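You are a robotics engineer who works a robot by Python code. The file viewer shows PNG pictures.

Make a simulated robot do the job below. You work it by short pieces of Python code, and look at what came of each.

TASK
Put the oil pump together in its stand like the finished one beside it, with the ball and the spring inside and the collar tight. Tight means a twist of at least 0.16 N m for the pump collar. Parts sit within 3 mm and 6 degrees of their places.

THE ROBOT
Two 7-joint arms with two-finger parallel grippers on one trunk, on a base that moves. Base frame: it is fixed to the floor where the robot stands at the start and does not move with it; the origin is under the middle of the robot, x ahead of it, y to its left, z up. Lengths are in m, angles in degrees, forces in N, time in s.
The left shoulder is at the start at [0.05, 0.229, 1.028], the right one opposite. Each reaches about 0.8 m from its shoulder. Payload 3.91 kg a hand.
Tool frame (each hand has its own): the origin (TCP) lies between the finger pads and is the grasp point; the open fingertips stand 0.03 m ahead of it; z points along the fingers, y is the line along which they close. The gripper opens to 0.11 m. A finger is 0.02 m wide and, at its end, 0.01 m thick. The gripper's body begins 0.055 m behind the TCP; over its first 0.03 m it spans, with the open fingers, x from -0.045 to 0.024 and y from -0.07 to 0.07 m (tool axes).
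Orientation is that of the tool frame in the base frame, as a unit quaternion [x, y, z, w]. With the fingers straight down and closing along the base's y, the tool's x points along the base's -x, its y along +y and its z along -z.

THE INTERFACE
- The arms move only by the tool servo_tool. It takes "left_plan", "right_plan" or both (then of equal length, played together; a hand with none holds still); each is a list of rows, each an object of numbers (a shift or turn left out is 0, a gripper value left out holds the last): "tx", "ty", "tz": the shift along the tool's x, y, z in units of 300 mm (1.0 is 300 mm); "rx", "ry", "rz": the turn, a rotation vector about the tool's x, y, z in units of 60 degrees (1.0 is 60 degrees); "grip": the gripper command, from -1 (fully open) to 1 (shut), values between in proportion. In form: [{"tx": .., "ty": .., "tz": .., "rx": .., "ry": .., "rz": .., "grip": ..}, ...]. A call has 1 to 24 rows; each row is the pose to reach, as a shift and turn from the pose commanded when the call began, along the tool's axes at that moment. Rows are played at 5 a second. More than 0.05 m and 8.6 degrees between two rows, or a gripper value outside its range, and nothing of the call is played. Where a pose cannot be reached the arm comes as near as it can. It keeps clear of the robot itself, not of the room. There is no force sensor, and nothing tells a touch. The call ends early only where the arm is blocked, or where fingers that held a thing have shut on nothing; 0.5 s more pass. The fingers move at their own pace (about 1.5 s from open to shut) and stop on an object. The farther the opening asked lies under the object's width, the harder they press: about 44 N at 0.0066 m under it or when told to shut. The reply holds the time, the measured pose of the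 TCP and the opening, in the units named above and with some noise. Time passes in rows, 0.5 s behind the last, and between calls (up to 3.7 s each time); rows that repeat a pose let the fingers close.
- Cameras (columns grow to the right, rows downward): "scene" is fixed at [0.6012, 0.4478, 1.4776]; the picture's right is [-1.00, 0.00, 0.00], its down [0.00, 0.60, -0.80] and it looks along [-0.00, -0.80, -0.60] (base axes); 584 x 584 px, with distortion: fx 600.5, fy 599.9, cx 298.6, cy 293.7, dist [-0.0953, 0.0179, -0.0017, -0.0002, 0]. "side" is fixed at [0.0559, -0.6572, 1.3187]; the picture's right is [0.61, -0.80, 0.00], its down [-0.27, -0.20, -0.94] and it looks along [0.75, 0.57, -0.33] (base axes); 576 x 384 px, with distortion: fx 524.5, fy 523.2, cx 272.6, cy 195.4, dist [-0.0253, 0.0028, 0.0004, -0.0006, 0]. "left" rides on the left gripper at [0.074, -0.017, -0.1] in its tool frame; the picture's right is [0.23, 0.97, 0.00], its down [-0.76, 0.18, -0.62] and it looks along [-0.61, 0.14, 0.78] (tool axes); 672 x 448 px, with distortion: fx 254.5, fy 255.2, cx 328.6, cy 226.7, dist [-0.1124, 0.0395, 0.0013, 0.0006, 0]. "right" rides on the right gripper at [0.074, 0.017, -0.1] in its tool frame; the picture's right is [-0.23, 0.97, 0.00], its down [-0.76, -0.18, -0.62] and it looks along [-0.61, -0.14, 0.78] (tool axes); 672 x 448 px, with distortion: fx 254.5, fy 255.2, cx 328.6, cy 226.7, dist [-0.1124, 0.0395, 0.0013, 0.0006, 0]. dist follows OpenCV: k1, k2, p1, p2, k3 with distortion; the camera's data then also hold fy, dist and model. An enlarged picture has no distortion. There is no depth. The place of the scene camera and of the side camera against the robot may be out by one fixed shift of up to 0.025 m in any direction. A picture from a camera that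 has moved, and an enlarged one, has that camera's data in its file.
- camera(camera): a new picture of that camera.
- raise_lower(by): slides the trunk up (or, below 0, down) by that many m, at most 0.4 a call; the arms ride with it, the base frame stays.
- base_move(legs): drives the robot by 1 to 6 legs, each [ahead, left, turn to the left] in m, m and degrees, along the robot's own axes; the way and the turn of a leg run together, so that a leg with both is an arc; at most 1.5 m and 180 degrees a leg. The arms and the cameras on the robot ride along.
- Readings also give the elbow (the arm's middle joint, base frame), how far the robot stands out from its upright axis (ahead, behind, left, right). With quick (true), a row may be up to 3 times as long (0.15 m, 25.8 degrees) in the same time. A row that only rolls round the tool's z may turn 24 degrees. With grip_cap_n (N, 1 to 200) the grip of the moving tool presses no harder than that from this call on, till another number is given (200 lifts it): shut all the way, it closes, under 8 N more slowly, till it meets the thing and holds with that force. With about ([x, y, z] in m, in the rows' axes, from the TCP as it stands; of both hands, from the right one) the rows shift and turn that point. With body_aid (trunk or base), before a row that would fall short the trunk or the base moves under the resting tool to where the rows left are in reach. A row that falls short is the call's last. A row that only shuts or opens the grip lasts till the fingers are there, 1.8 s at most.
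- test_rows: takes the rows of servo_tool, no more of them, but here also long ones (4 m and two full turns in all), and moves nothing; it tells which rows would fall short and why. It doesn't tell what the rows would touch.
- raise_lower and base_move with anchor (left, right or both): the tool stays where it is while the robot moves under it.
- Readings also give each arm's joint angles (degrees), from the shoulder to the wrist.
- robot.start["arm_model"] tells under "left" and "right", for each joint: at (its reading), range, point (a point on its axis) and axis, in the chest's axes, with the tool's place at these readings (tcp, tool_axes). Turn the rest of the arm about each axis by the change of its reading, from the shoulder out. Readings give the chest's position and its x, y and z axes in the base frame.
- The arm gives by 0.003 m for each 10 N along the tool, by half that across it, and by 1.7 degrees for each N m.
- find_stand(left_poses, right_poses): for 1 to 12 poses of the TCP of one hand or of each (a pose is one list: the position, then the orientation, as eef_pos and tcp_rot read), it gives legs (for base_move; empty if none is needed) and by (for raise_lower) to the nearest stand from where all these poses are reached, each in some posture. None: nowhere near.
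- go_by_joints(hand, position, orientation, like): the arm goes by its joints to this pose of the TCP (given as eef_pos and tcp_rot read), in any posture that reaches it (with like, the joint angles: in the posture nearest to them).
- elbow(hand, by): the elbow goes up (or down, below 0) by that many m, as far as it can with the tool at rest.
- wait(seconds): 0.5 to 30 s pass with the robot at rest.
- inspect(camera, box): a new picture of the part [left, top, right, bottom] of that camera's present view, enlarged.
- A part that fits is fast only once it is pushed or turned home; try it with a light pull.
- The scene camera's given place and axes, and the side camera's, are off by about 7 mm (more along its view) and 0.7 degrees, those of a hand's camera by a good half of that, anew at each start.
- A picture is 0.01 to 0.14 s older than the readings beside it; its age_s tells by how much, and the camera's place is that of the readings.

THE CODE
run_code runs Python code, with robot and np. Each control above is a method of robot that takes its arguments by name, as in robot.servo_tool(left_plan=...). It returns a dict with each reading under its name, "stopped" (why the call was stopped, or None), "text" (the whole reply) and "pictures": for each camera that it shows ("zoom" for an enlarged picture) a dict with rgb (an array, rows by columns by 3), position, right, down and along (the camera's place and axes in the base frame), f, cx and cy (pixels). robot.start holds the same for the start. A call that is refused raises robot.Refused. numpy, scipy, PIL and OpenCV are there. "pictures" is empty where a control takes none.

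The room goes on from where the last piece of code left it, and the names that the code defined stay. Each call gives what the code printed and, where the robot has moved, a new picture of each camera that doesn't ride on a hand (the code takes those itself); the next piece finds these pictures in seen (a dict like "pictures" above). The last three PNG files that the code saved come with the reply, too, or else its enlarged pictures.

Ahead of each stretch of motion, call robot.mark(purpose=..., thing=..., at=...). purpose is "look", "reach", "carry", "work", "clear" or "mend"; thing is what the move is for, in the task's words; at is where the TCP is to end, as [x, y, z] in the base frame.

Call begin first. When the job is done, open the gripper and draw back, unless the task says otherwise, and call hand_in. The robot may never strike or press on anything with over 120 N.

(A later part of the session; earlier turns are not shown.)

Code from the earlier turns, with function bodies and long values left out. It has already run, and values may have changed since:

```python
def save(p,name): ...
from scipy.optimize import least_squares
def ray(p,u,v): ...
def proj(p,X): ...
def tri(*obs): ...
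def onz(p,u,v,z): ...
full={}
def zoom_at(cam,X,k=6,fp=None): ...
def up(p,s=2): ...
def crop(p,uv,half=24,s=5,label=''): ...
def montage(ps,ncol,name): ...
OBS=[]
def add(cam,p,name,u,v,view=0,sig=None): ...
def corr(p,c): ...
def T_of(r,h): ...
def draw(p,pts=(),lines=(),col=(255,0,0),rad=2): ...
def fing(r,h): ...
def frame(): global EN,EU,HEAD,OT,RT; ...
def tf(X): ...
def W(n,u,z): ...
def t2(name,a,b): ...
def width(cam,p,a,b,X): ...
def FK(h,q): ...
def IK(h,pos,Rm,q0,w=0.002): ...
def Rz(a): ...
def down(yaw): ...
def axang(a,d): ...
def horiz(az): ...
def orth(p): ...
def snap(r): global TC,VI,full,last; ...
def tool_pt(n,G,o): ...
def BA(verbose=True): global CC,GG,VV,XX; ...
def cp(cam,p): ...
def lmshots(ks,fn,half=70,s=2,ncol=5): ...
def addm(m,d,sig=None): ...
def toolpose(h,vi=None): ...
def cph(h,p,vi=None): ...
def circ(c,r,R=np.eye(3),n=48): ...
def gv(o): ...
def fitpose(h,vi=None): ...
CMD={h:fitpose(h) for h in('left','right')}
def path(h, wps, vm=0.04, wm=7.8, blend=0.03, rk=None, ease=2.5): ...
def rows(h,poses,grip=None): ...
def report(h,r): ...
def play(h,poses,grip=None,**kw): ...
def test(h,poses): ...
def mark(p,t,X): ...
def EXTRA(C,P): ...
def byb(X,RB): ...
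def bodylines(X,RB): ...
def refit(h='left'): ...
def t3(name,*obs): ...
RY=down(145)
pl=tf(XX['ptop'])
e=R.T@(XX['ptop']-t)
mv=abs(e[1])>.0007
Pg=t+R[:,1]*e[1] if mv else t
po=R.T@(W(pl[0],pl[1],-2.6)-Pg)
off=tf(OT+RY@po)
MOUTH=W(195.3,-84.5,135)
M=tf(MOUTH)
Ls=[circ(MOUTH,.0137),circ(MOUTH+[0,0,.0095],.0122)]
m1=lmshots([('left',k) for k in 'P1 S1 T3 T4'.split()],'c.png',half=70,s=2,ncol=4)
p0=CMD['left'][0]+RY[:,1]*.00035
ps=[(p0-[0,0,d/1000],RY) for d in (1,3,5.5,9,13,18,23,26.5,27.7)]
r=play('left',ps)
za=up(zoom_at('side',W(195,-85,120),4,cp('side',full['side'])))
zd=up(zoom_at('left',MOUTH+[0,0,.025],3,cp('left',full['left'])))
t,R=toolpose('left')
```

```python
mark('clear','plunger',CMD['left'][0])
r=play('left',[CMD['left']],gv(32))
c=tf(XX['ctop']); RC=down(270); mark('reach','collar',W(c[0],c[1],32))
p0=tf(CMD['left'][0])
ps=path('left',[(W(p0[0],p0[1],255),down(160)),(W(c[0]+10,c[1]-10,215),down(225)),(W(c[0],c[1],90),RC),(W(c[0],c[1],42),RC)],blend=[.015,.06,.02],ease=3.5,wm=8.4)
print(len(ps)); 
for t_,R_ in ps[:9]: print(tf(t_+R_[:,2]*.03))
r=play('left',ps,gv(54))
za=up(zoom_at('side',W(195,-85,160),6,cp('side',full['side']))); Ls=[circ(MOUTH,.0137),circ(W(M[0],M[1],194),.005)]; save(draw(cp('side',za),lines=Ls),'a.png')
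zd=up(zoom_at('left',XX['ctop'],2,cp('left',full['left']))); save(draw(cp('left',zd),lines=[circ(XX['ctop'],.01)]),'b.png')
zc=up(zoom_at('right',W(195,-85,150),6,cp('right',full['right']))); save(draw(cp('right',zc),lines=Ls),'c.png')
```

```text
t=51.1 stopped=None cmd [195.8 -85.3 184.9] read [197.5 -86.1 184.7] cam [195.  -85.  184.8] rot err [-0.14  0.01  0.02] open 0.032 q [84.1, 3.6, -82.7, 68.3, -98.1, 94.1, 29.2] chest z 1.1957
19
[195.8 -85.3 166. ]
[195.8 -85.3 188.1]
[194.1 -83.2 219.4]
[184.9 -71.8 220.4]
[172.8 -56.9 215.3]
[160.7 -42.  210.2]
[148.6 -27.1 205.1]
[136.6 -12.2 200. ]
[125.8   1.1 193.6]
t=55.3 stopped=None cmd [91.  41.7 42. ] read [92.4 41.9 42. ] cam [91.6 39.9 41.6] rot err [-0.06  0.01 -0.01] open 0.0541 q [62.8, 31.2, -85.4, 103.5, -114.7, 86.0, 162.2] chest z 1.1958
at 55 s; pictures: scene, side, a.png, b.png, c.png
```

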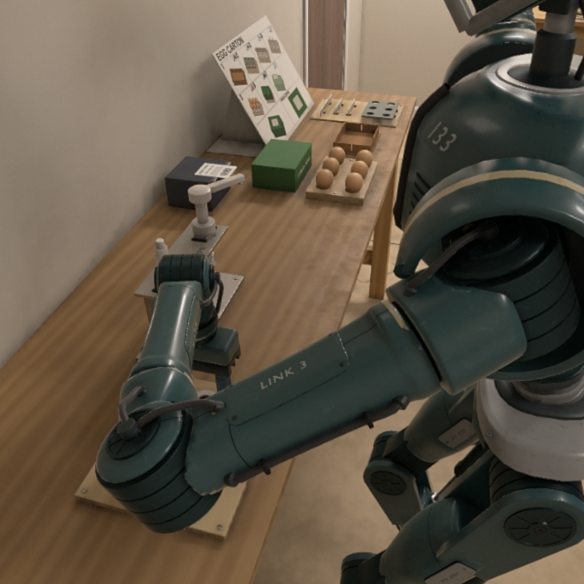

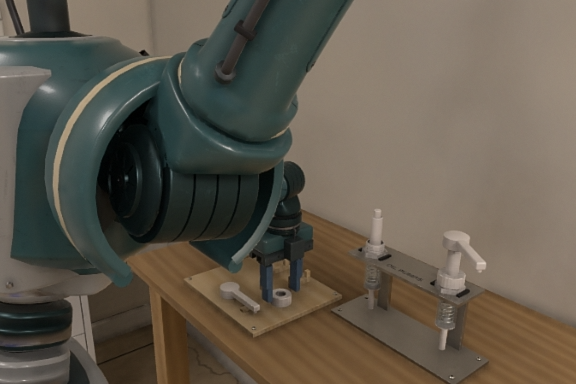

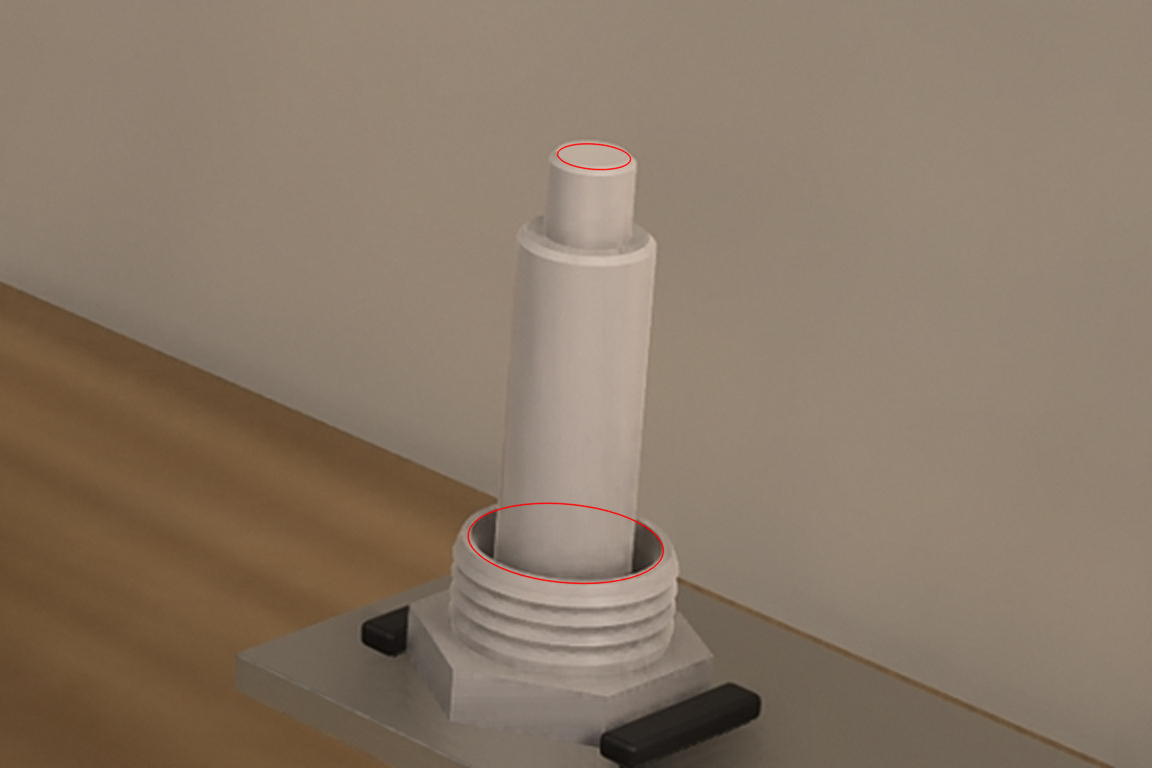

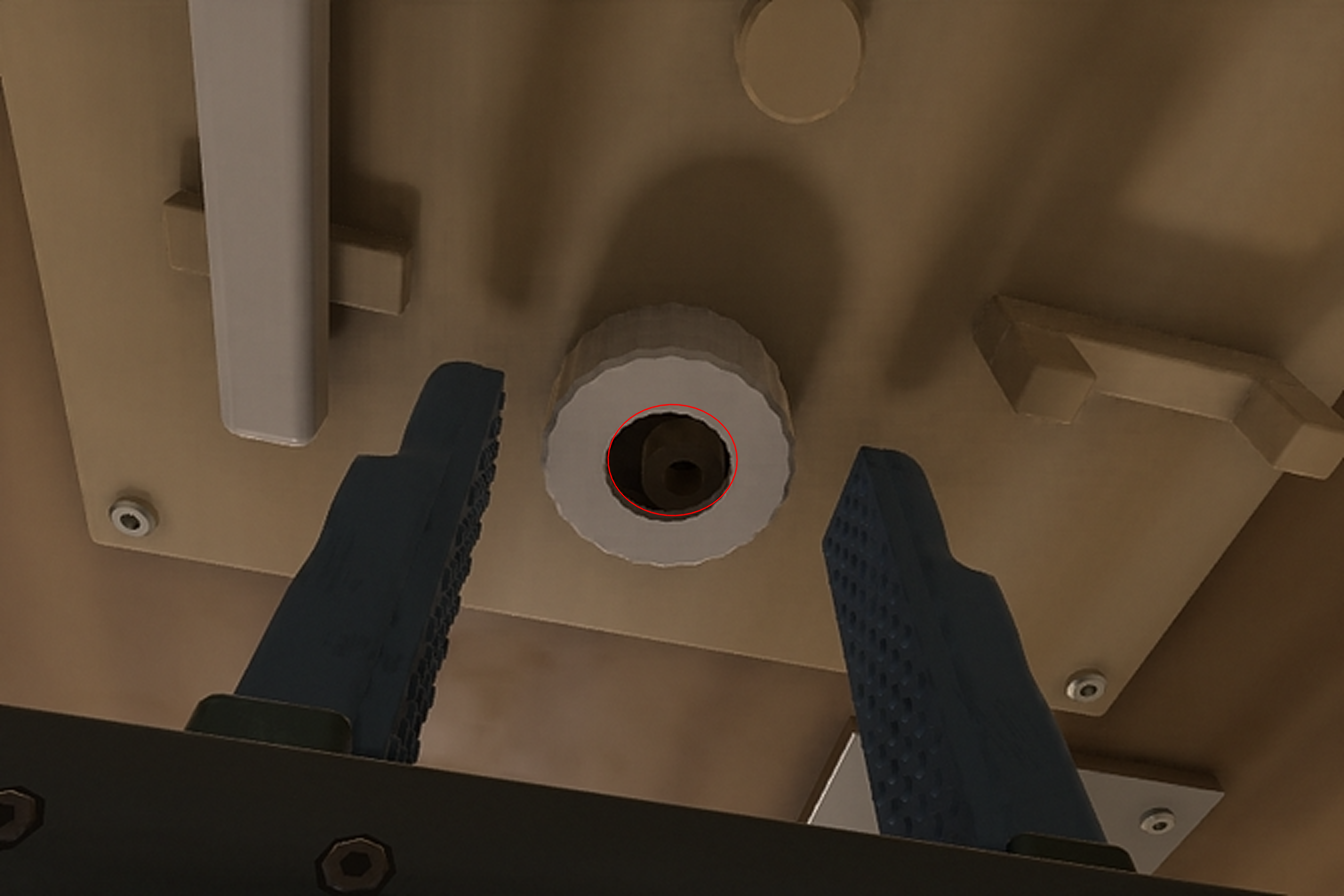

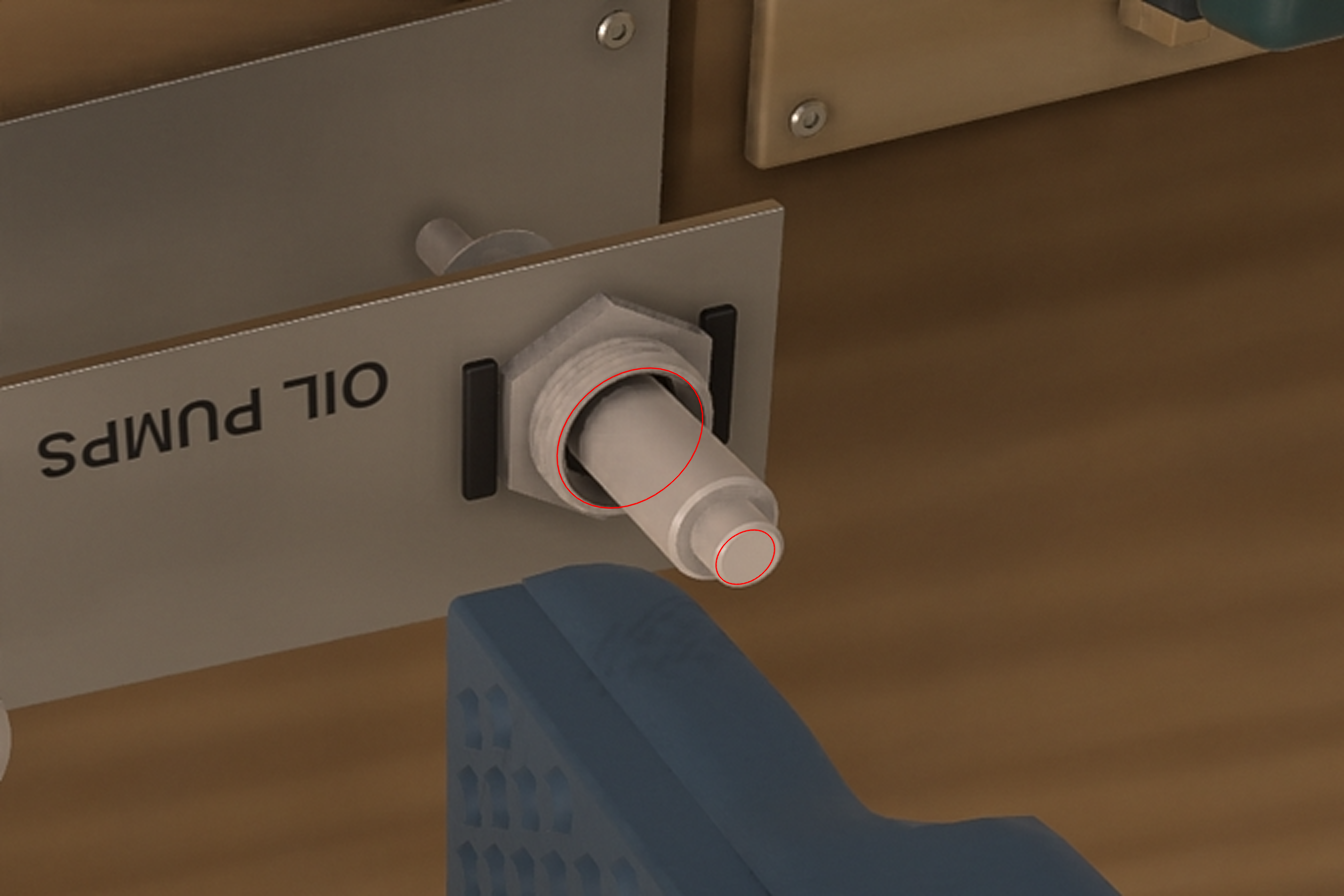

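```python
for n,uv in dict(T2=(130,521),T3=(1087,690),S2=(1158,825),ctop=(668.5,467)).items(): add('left',zd,n,*uv,view=VI,sig=.00025)
for n,uv in dict(S2=(617,30),T3=(810,120),P2=(784,208)).items(): add('right',zc,n,*uv,view=VI)
t,R=refit(); print('collar in tool',R.T@(XX['ctop']-t)*1000)
PT=t3('plunger top',('side',za,593,154),('right',zc,749,556))
CMD['left']=(.6*t+.4*CMD['left'][0],CMD['left'][1]); c=tf(XX['ctop'])
ps=[(W(c[0],c[1],z),RC) for z in (37,33,31.7,31.7)]
r=play('left',ps,[None]*3+[1.0],grip_cap_n=15)
zd=up(zoom_at('left',XX['ctop'],2,cp('left',full['left']))); t,R=toolpose('left'); save(draw(cp('left',zd),lines=[circ(t+R@[0,0,.0174],.01)]),'a.png')
ze=up(zoom_at('left',XX['ctop'],5,cp('left',full['left']))); save(draw(cp('left',ze),lines=[circ(t+R@[0,0,.0174],.01)]),'b.png')
za=up(zoom_at('side',XX['ctop'],6,cp('side',full['side']))); save(draw(cp('side',za),lines=[circ(XX['ctop'],.01)]),'c.png')
```

```text
cost 30316.5 361 head -15.43 G [ 23.2 -63.1  45.4  24.9   9.5   0.3  29.9   5.4  16.1 -48. ]
hole [ 0.8172 -0.2924  0.9278] [0.3 0.3 0.4] [193.7 -83.7 113. ]
  big 0 scene 0 T1 [-2.8  1.9]
  big 2 scene 0 T3 [6.8 3.6]
  big 5 scene 0 S2 [-9.  -1.6]
  big 6 scene 0 S3 [-2.5  0.4]
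  big 7 scene 0 S4 [4.4 0.6]
  big 10 side 0 T3 [-2.4  6.4]
  big 12 side 0 S2 [ 4.1 -7.9]
  big 16 left 0 T2 [ 2.8 -3.4]
  big 18 left 0 S2 [-0.3  7.5]
  big 19 right 0 T2 [ 0.2 -3.4]
  big 20 right 0 S2 [1.7 5.4]
  big 25 left 0 S4 [-0.8 -2.6]
  big 31 scene 0 ctop [ 3.2 -4.6]
  big 41 left 0 ptop [-2.1 -3.6]
  big 71 left 3 T3 [ -0.5 -12. ]
  big 74 left 3 S2 [ 4.6 16.7]
  big 81 left 3 ctop [-2.2 -5.8]
  big 82 right 3 T2 [ 1.6 -3.1]
  big 83 right 3 T3 [-3.  -5.7]
  big 84 right 3 T4 [-2.9  1.2]
  big 85 right 3 S2 [4.8 9. ]
  big 100 left 4 T3 [ 4.  -1.3]
  big 101 left 4 T4 [3.1 0.6]
  big 110 right 4 T3 [-2.6 -2.4]
  big 156 right 7 S2 [4.9 8.6]
  big 157 right 7 T3 [-3.9 -7.4]
  big 161 right 9 S2 [3.1 3. ]
  big 162 right 9 left:G0 [-3.4 -1.5]
  big 171 left 12 P1 [-3.  -0.4]
  big 182 left 17 T3 [5.  2.6]
  big 191 left 22 T3 [5.1 2.2]
  big 195 left 26 T2 [-9.5 14.9]
  big 196 left 26 T3 [104.    2.1]
  big 197 left 26 S2 [-116.    -4.7]
  big 198 left 26 ctop [ 20.1 -11.3]
  big 199 right 26 S2 [5.1 8.1]
  big 200 right 26 T3 [-4.4 -7.1]
fit [87.9 23.2 21.7] cmd [89.4 41.3 39.2] rot [ 1.54  2.17 -4.78]
collar in tool [17.6335  0.4889  6.6731]
plunger top [193.4 -83.1 193.5] [0.0001, 0.0001]
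t=59.9 stopped=None cmd [89.6 40.9 31.7] read [91.5 51.6 42.1] cam [91.5 50.5 42. ] rot err [-0.17  0.1  -0.13] open 0.0 q [62.9, 33.1, -85.0, 104.6, -114.3, 86.1, 161.3] chest z 1.1957
at 60 s; pictures: scene, side, a.png, b.png, c.png
```

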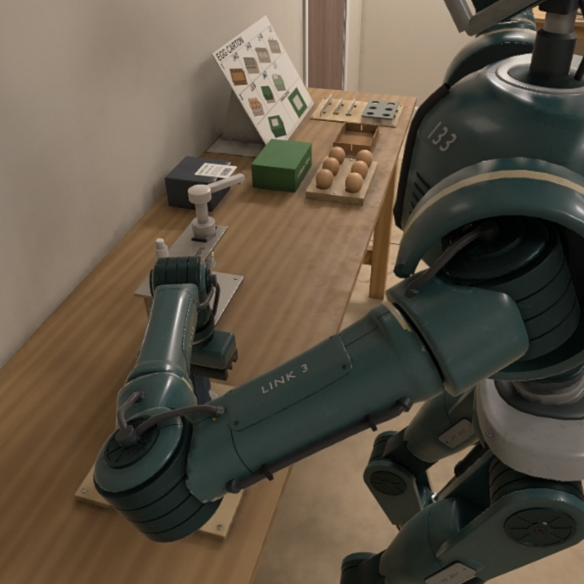

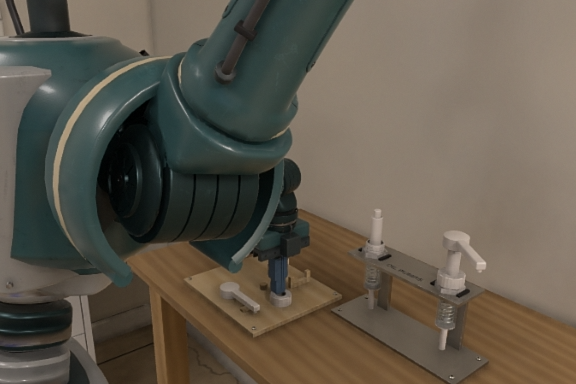

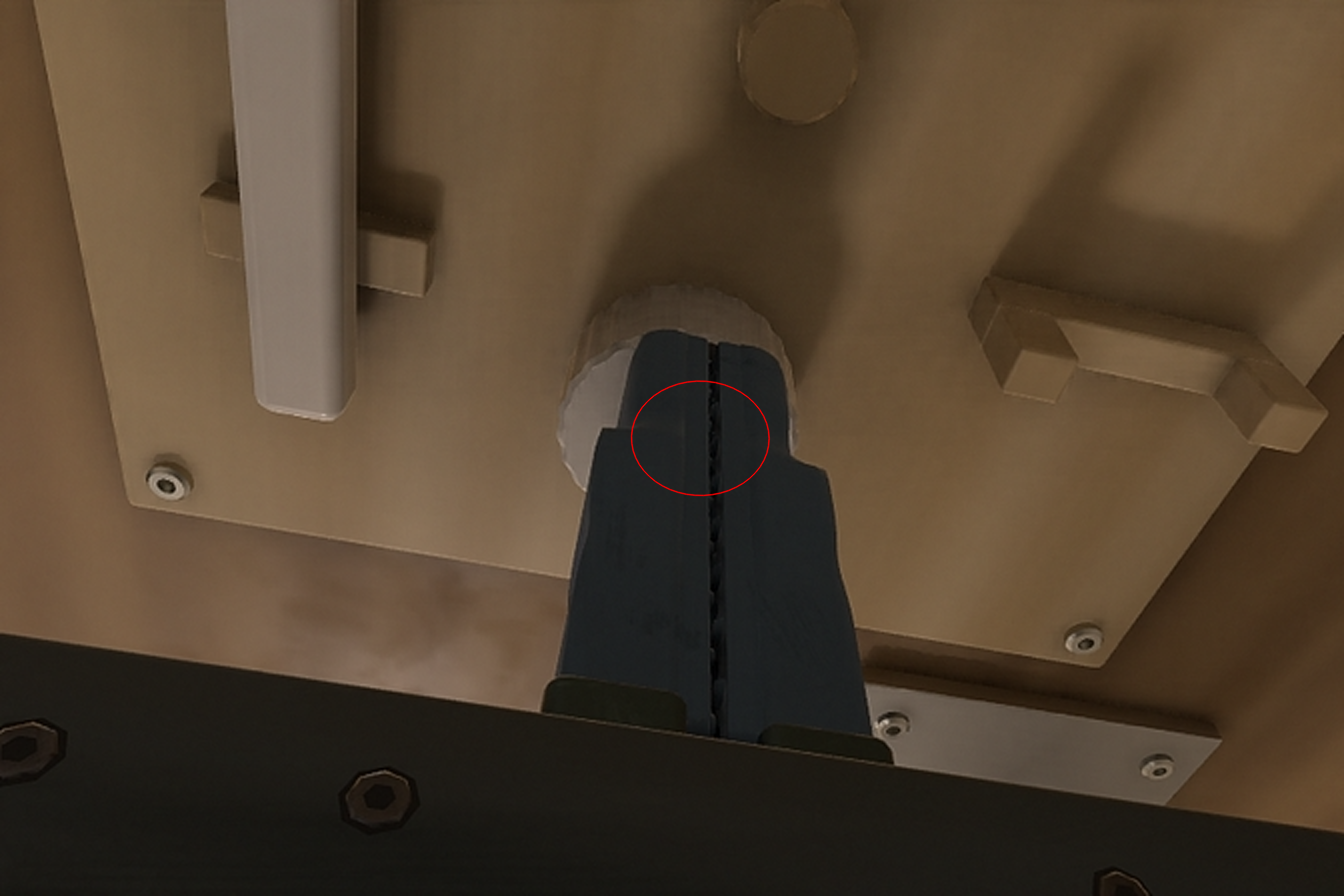

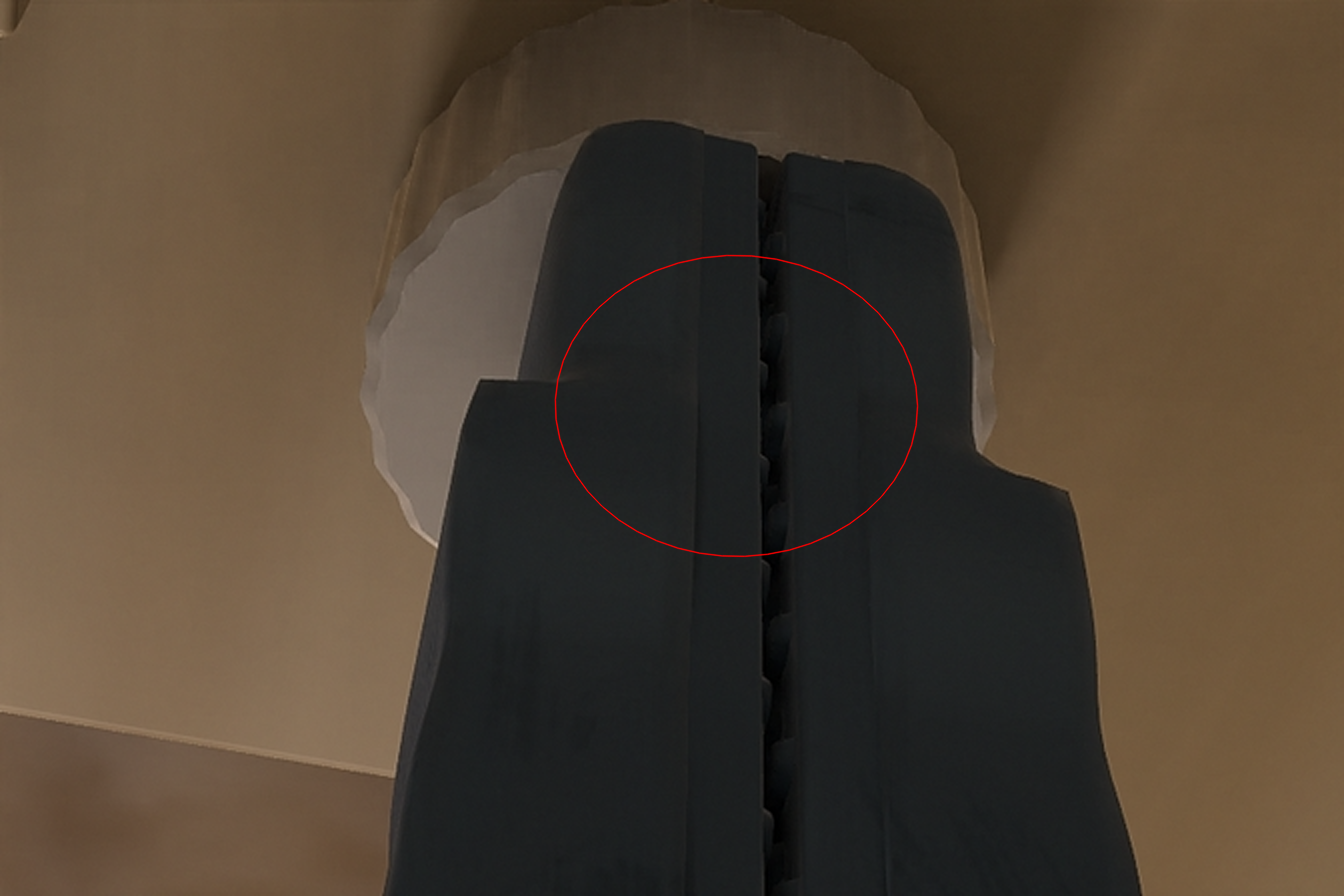

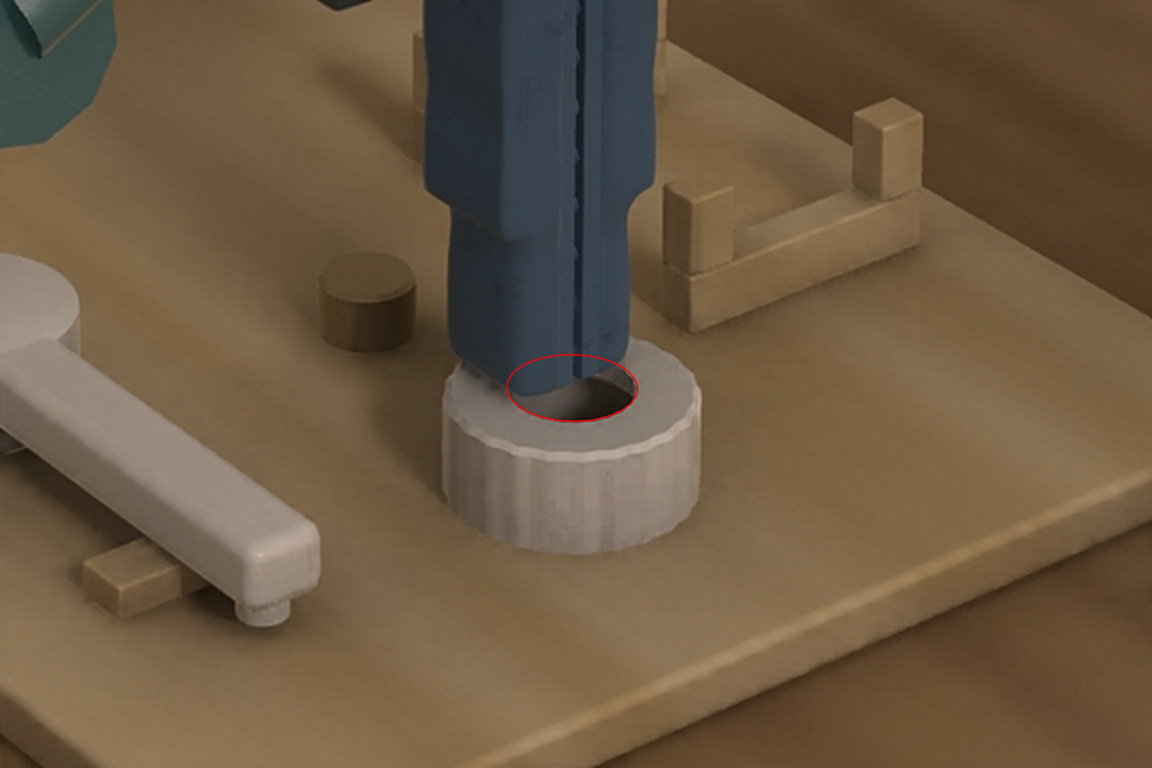

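```python
assert OBS[197]['name']=='S2'; OBS[197]['name']='S1'
for n,uv in dict(T2=(168,484),T3=(1085,643),S2=(892,727),S1=(1158,770)).items(): add('left',zd,n,*uv,view=VI,sig=.00025)
_rf=refit
def refit(h='left'):
    t,R=_rf(h); assert np.linalg.norm(t-toolpose(h)[0])<.003,'fit disagrees with the readings'; return t,R
t,R=refit(); print('collar in tool',R.T@(XX['ctop']-t)*1000, tf(XX['ctop']),tf(MOUTH))
save(draw(cp('side',za),lines=[circ(XX['ctop'],.01),circ(XX['ctop'],.0195)]),'a.png'); save(draw(cph('left',ze),lines=[circ(XX['ctop'],.0195)]),'b.png')
```

```text
cost 206.6 369 head -15.39 G [ 23.8 -64.3  46.   25.2   9.6   1.1  30.    5.5  16.5 -48.7]
hole [ 0.817  -0.2943  0.9251] [0.3 0.3 0.4] [195.4 -85.1 113. ]
fit [92.6 51.7 45.4] cmd [91.1 41.4 34.5] rot [-0.19  0.17 -0.1 ]
collar in tool [-9.9202 -1.4552 31.2457] [91.  41.7 14.2] [195.3 -84.3 135. ]
at 60 s; pictures: a.png, b.png
```

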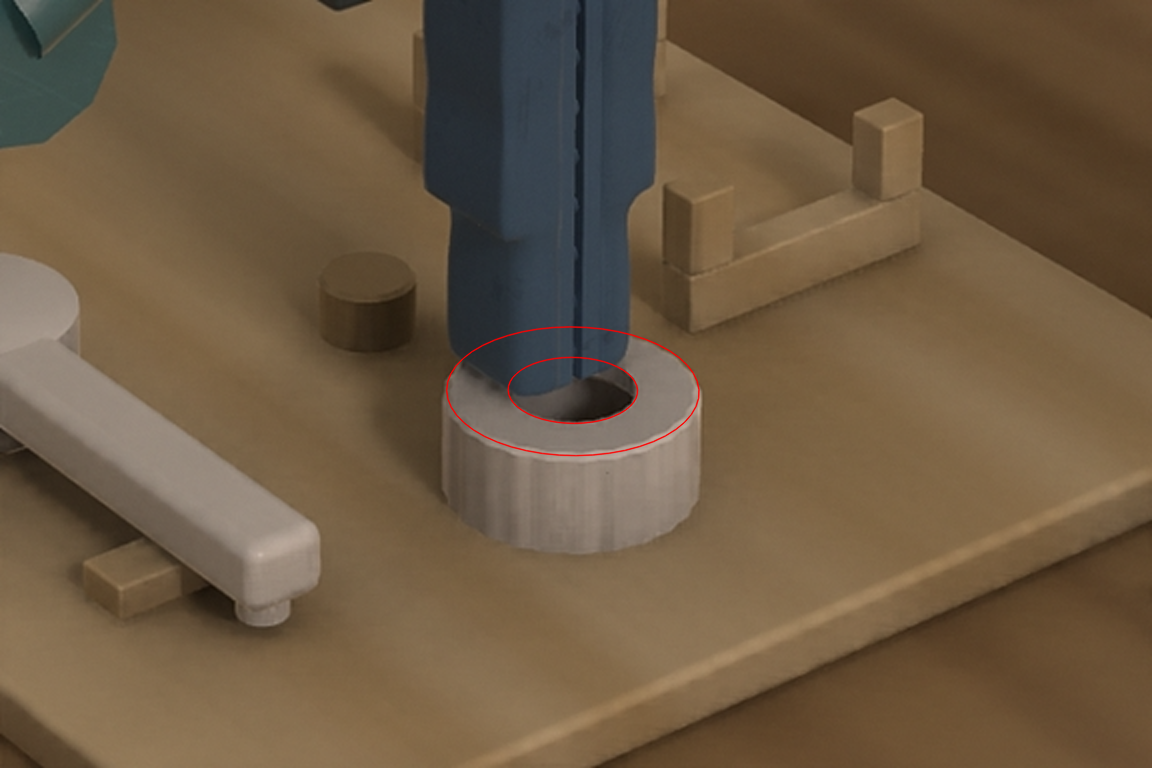

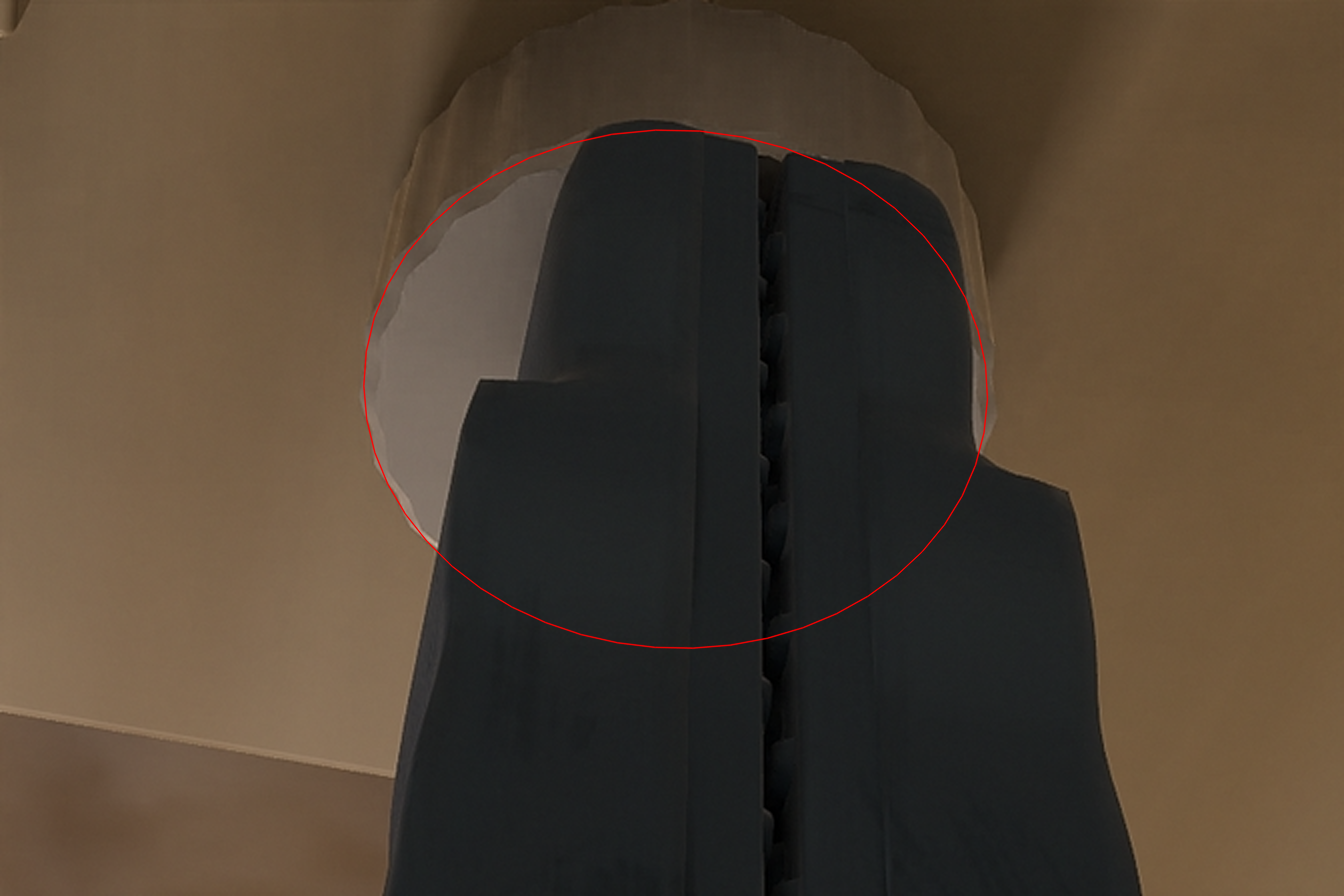

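```python
CMD['left']=(t,CMD['left'][1]); c=tf(XX['ctop']); RC=down(270)
mark('mend','collar',W(c[0],c[1],32))
r=play('left',[(W(92,47,47.5),RC),(W(c[0],c[1],47.5),RC),(W(c[0],c[1],47.5),RC)],[gv(50),gv(50),gv(54)])
assert r['left_opening']>.048
ps=[(W(c[0],c[1],z),RC) for z in (43,37,33,31.7,31.7)]
r=play('left',ps,[None]*4+[1.0],grip_cap_n=15)
zd=up(zoom_at('left',XX['ctop'],2,cp('left',full['left']))); t,R=toolpose('left'); save(draw(cp('left',zd),lines=[circ(t+R@[0,0,.0174],.01)]),'a.png')
ze=up(zoom_at('left',XX['ctop'],5,cp('left',full['left']))); save(draw(cp('left',ze),lines=[circ(t+R@[0,0,.0174],.01)]),'b.png')
zs=up(zoom_at('scene',W(195,-85,194),6,cp('scene',full['scene'])),1.6); save(draw(cp('scene',zs),lines=[circ(W(195.3,-84.3,194.3),.005)]),'c.png')
```

```text
t=61.0 stopped=None cmd [91.  41.7 47.5] read [91.7 41.7 48.5] cam [90.7 41.4 48.1] rot err [-0.09  0.11 -0.05] open 0.0539 q [63.1, 31.6, -84.8, 104.3, -114.2, 86.8, 162.4] chest z 1.1957
t=63.3 stopped=None cmd [91.  41.7 31.7] read [91.9 41.  32.8] cam [91.3 40.2 30.5] rot err [-0.18  0.16 -0.08] open 0.0395 q [61.6, 31.1, -85.7, 102.6, -115.9, 85.0, 161.7] chest z 1.1957
at 63 s; pictures: scene, side, a.png, b.png, c.png
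```

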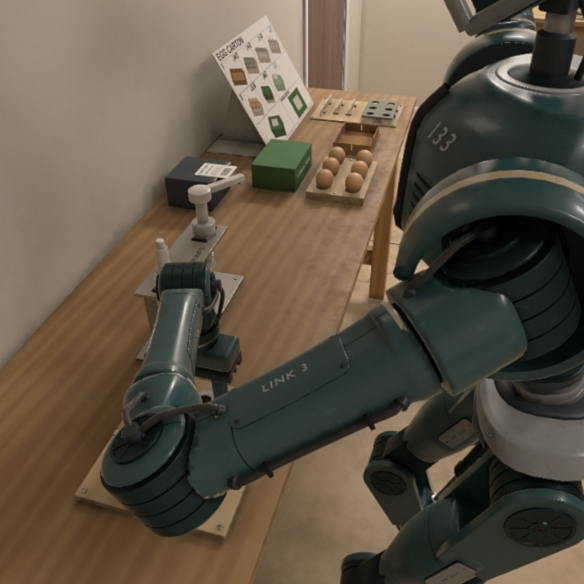

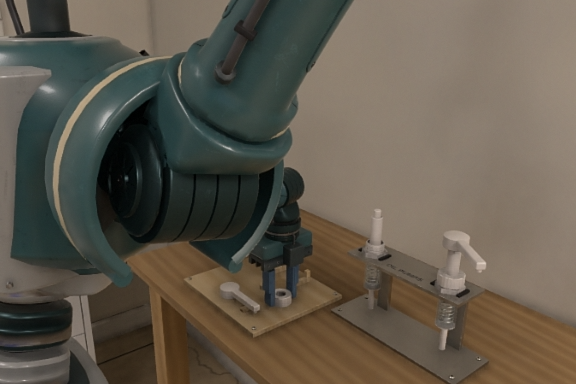

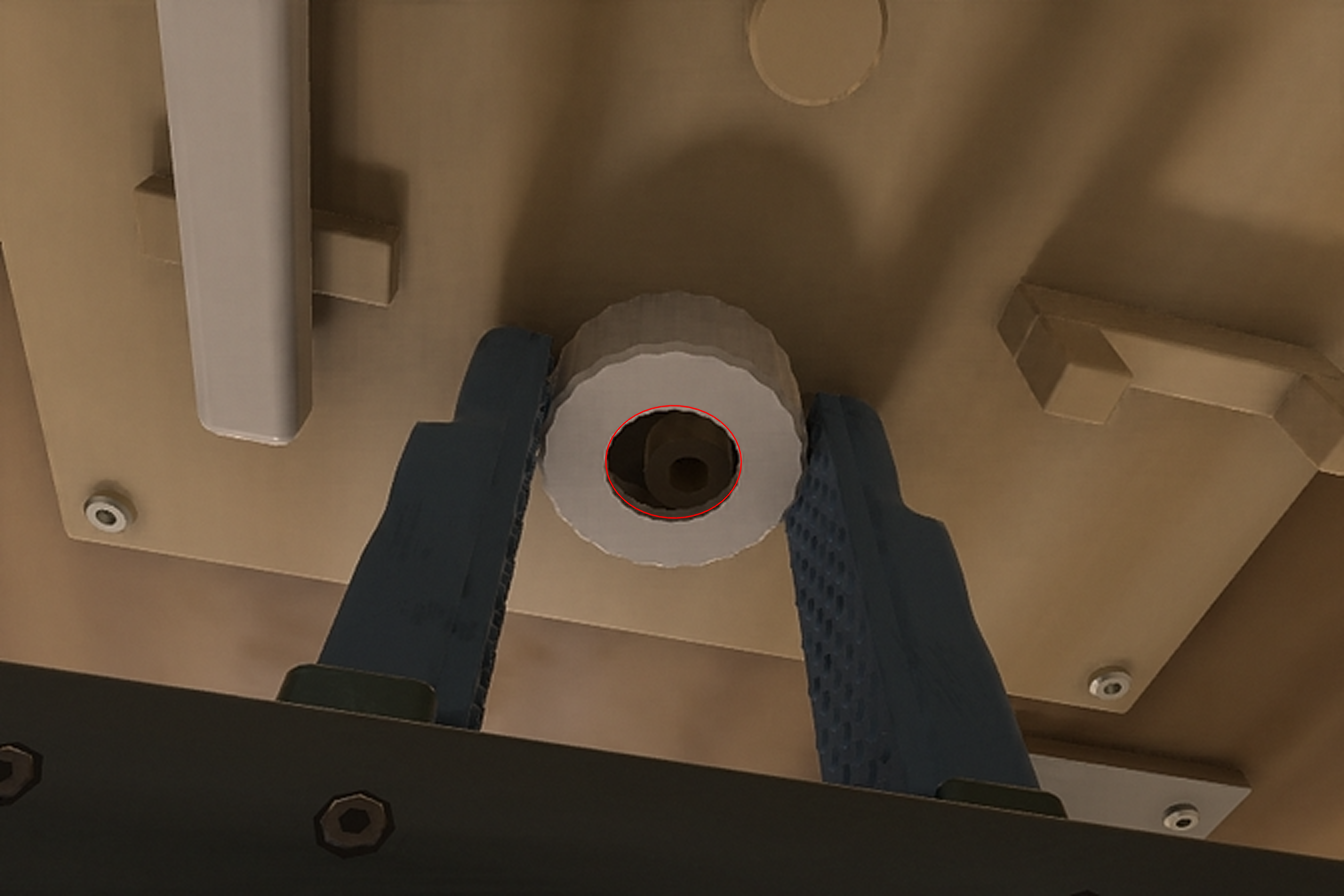

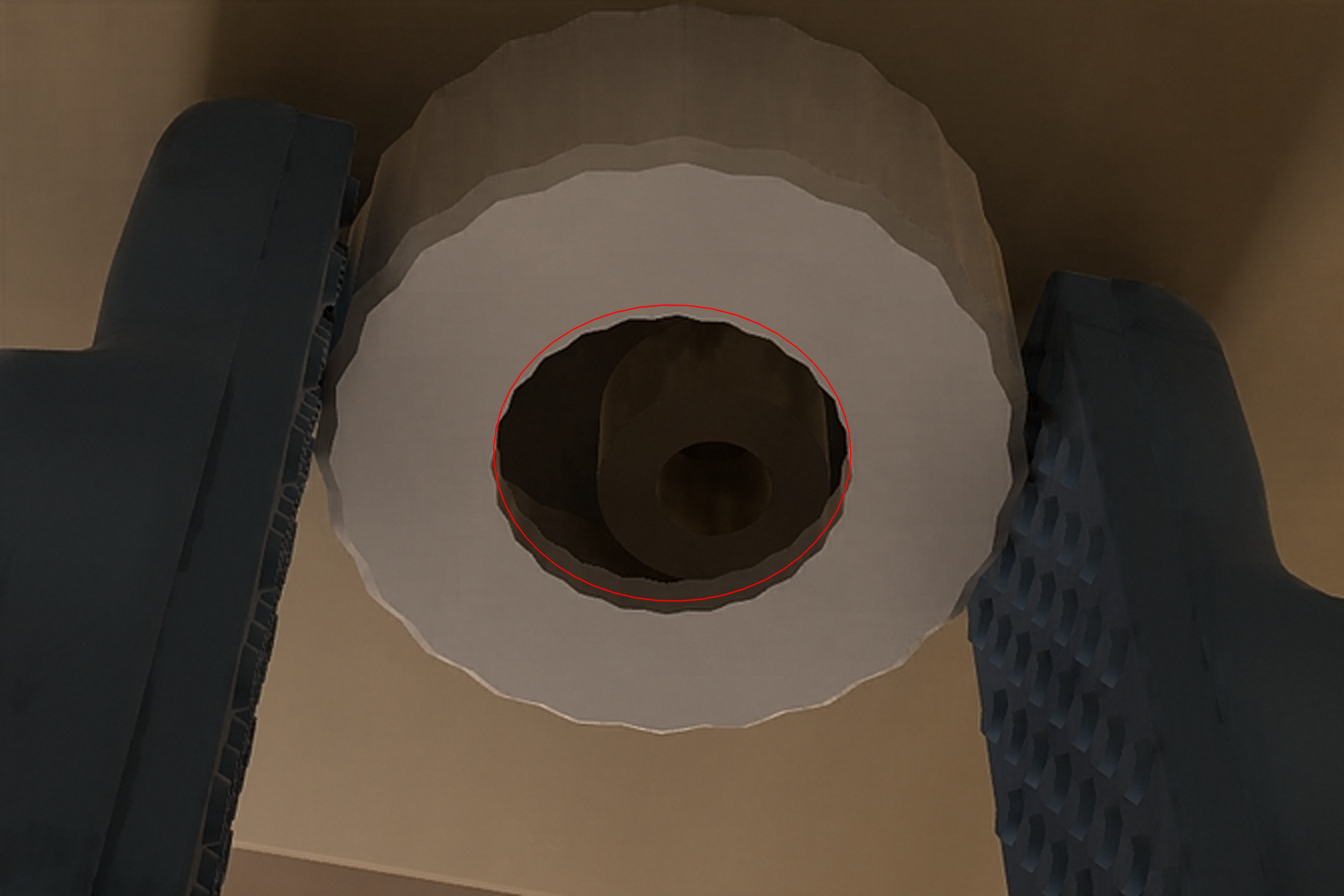

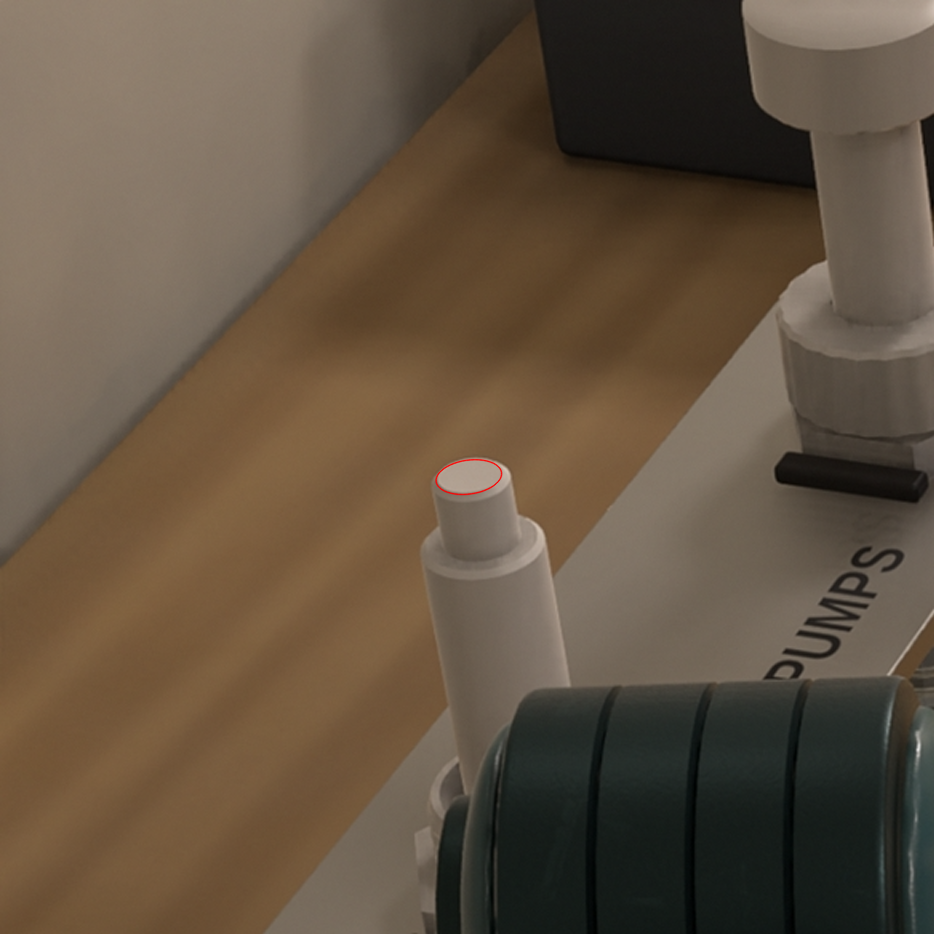

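```python
for n,uv in dict(T2=(106,513),T3=(1111,687),S1=(1182,821)).items(): add('left',zd,n,*uv,view=VI,sig=.00025)
add('left',ze,'ctop',671.5,464.5,view=VI,sig=.0004)
t,R=refit(); co=R.T@(XX['ctop']-t); print('collar in tool',co*1000)
def ell_c(p,X,rad,A=np.eye(3)):
    uv=proj(p,np.array(circ(X,rad,A,200))); return (uv.min(0)+uv.max(0))/2
s=least_squares(lambda x:ell_c(cph('left',ze),t+R@np.r_[x,co[2]],.01)-[671.5,464.5],[0,0],x_scale=1e-3); co[:2]=s.x; print(co*1000)
assert np.abs(co[:2]).max()<.002
PT=W(195.2,-84.3,194.3); P_=tf(PT); RC=down(278); off=tf(OT+RC@co)
mark('carry','collar',W(P_[0]-off[0],P_[1]-off[1],145-off[2]))
p0=tf(CMD['left'][0])
ps=path('left',[(W(p0[0],p0[1],70),CMD['left'][1]),(W(p0[0]+15,p0[1]-18,245),down(272)),(W(P_[0]-off[0],P_[1]-off[1],262),RC),(W(P_[0]-off[0],P_[1]-off[1],200-off[2]),RC)],blend=[.01,.05,.02],ease=3.5)
ps+=[(W(P_[0]-off[0],P_[1]-off[1],z-off[2]),RC) for z in (194,191.5,190.7)]
r=play('left',ps)
ze=up(zoom_at('left',PT,5,cp('left',full['left']))); t,R=toolpose('left'); save(draw(cp('left',ze),lines=[circ(t+R@co,.01),circ(t+R@co+[0,0,.0036],.005)]),'a.png')
za=up(zoom_at('side',W(195,-85,170),6,cp('side',full['side']))); save(draw(cp('side',za),lines=[circ(PT,.005),circ(PT-[0,0,.0036],.01)]),'b.png')
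```

```text
cost 209.9 377 head -15.4 G [ 23.8 -64.3  46.   25.2   9.6   1.1  30.1   5.5  16.5 -48.7]
hole [ 0.8169 -0.2944  0.9251] [0.3 0.3 0.4] [195.3 -85.1 113. ]
fit [91.2 41.3 30.8] cmd [91.  41.8 31.7] rot [-0.17  0.19 -0.02]
collar in tool [ 0.3764 -0.1914 16.583 ]
[-0.2289  0.0451 16.583 ]
t=66.8 stopped=None cmd [195.1 -84.1 207.3] read [196.  -85.  208.1] cam [195.5 -83.7 207.2] rot err [ 0.14  0.09 -0.02] open 0.0395 q [87.7, 3.8, -83.9, 68.5, -94.3, 94.7, 162.5] chest z 1.1959
at 67 s; pictures: scene, side, a.png, b.png
```

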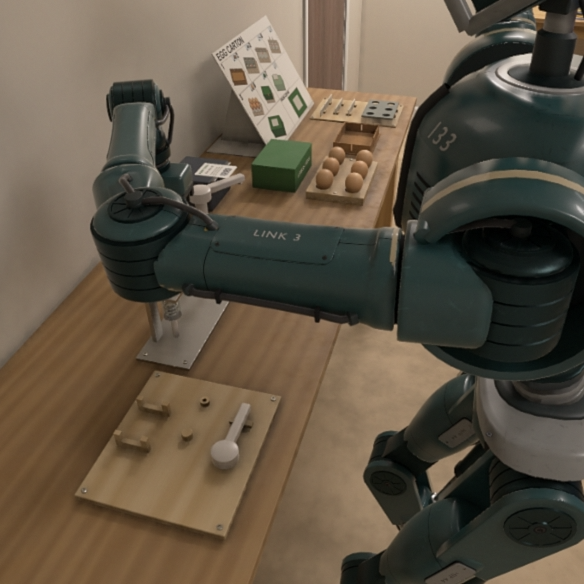

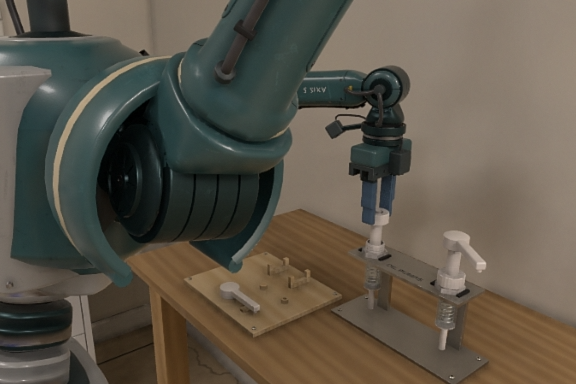

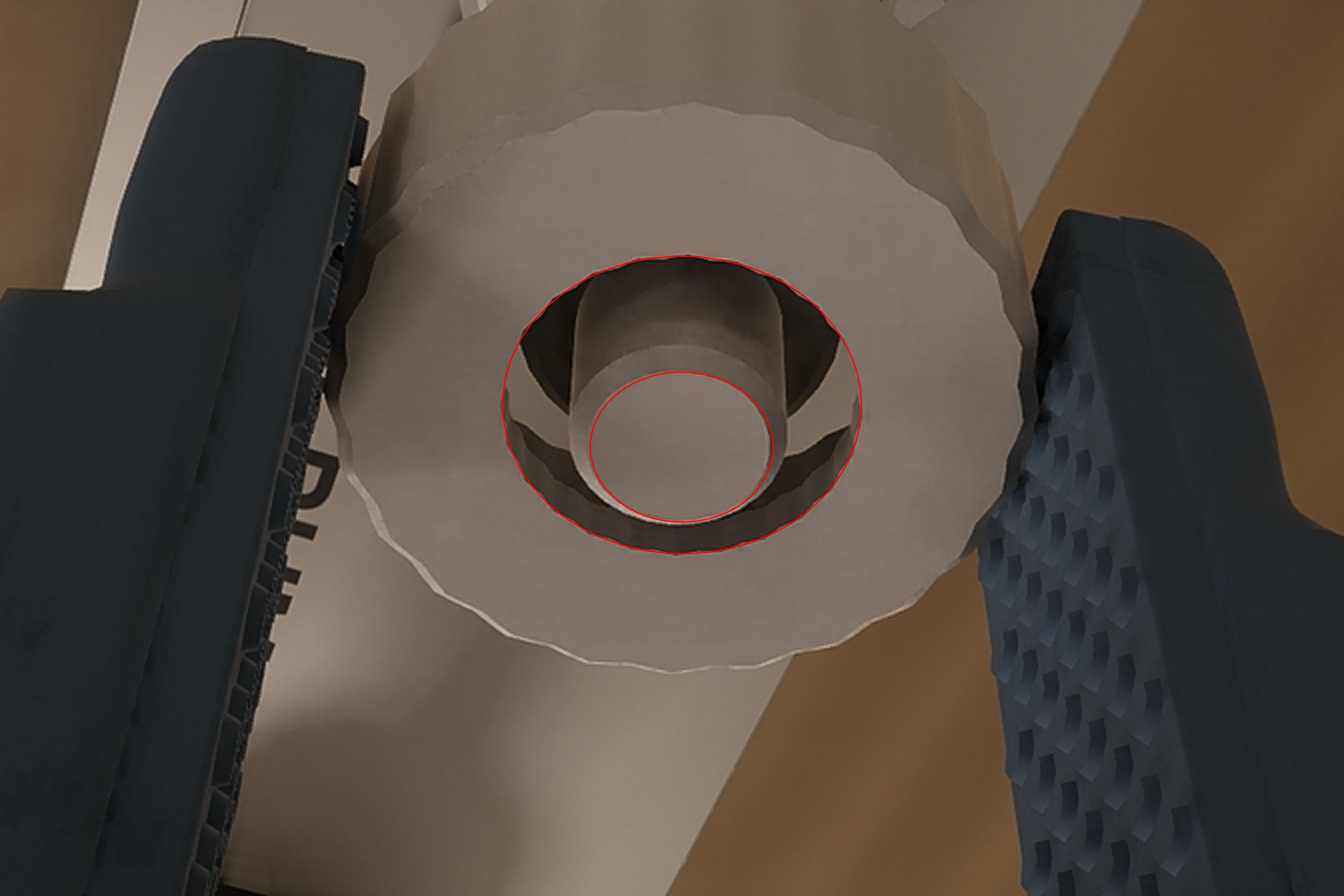

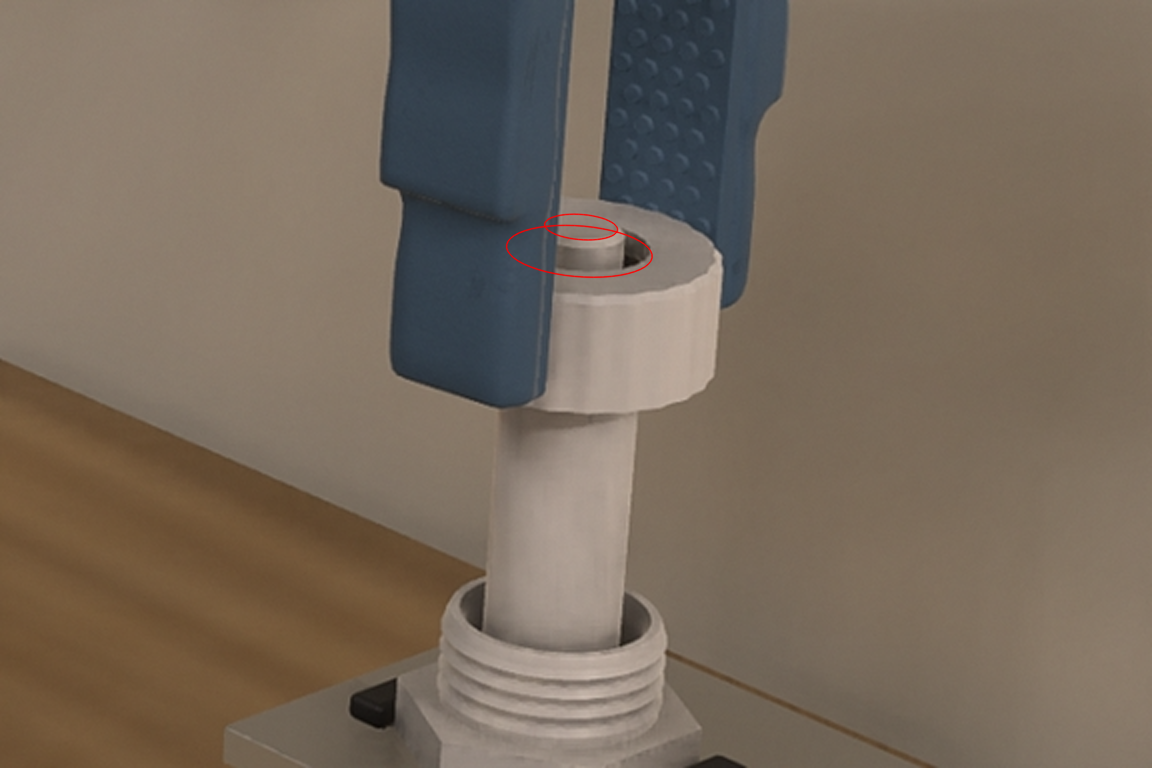

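```python
AX=np.array([195.15,-84.45])
def cpose(z,yaw):
    R=down(yaw); return (W(AX[0],AX[1],z)-R@co,R)
ps=[cpose(z,278) for z in (189,186.5,184,180,173,164,156,151.5,148.5,146.5)]
r=play('left',ps)
def look_collar(z):
    global ze,za
    t,R=toolpose('left')
    ze=up(zoom_at('left',W(195,-85,165),2,cp('left',full['left']))); save(draw(cp('left',ze),lines=[circ(t+R@co,.0192),circ(t+R@co+[0,0,(194.3-z)/1000],.005)]),'a.png')
    za=up(zoom_at('side',W(195,-85,150),6,cp('side',full['side']))); save(draw(cp('side',za),lines=[circ(PT,.005),circ(W(*AX,z),.0192)]),'b.png')
look_collar(146.5)
```

```text
t=69.0 stopped=None cmd [195.1 -84.2 163.1] read [196.5 -85.1 164.9] cam [194.8 -84.3 165.1] rot err [ 0.08 -0.07 -0.12] open 0.0395 q [83.8, 3.8, -86.3, 68.3, -97.0, 90.8, 162.3] chest z 1.196
at 69 s; pictures: scene, side, a.png, b.png
```

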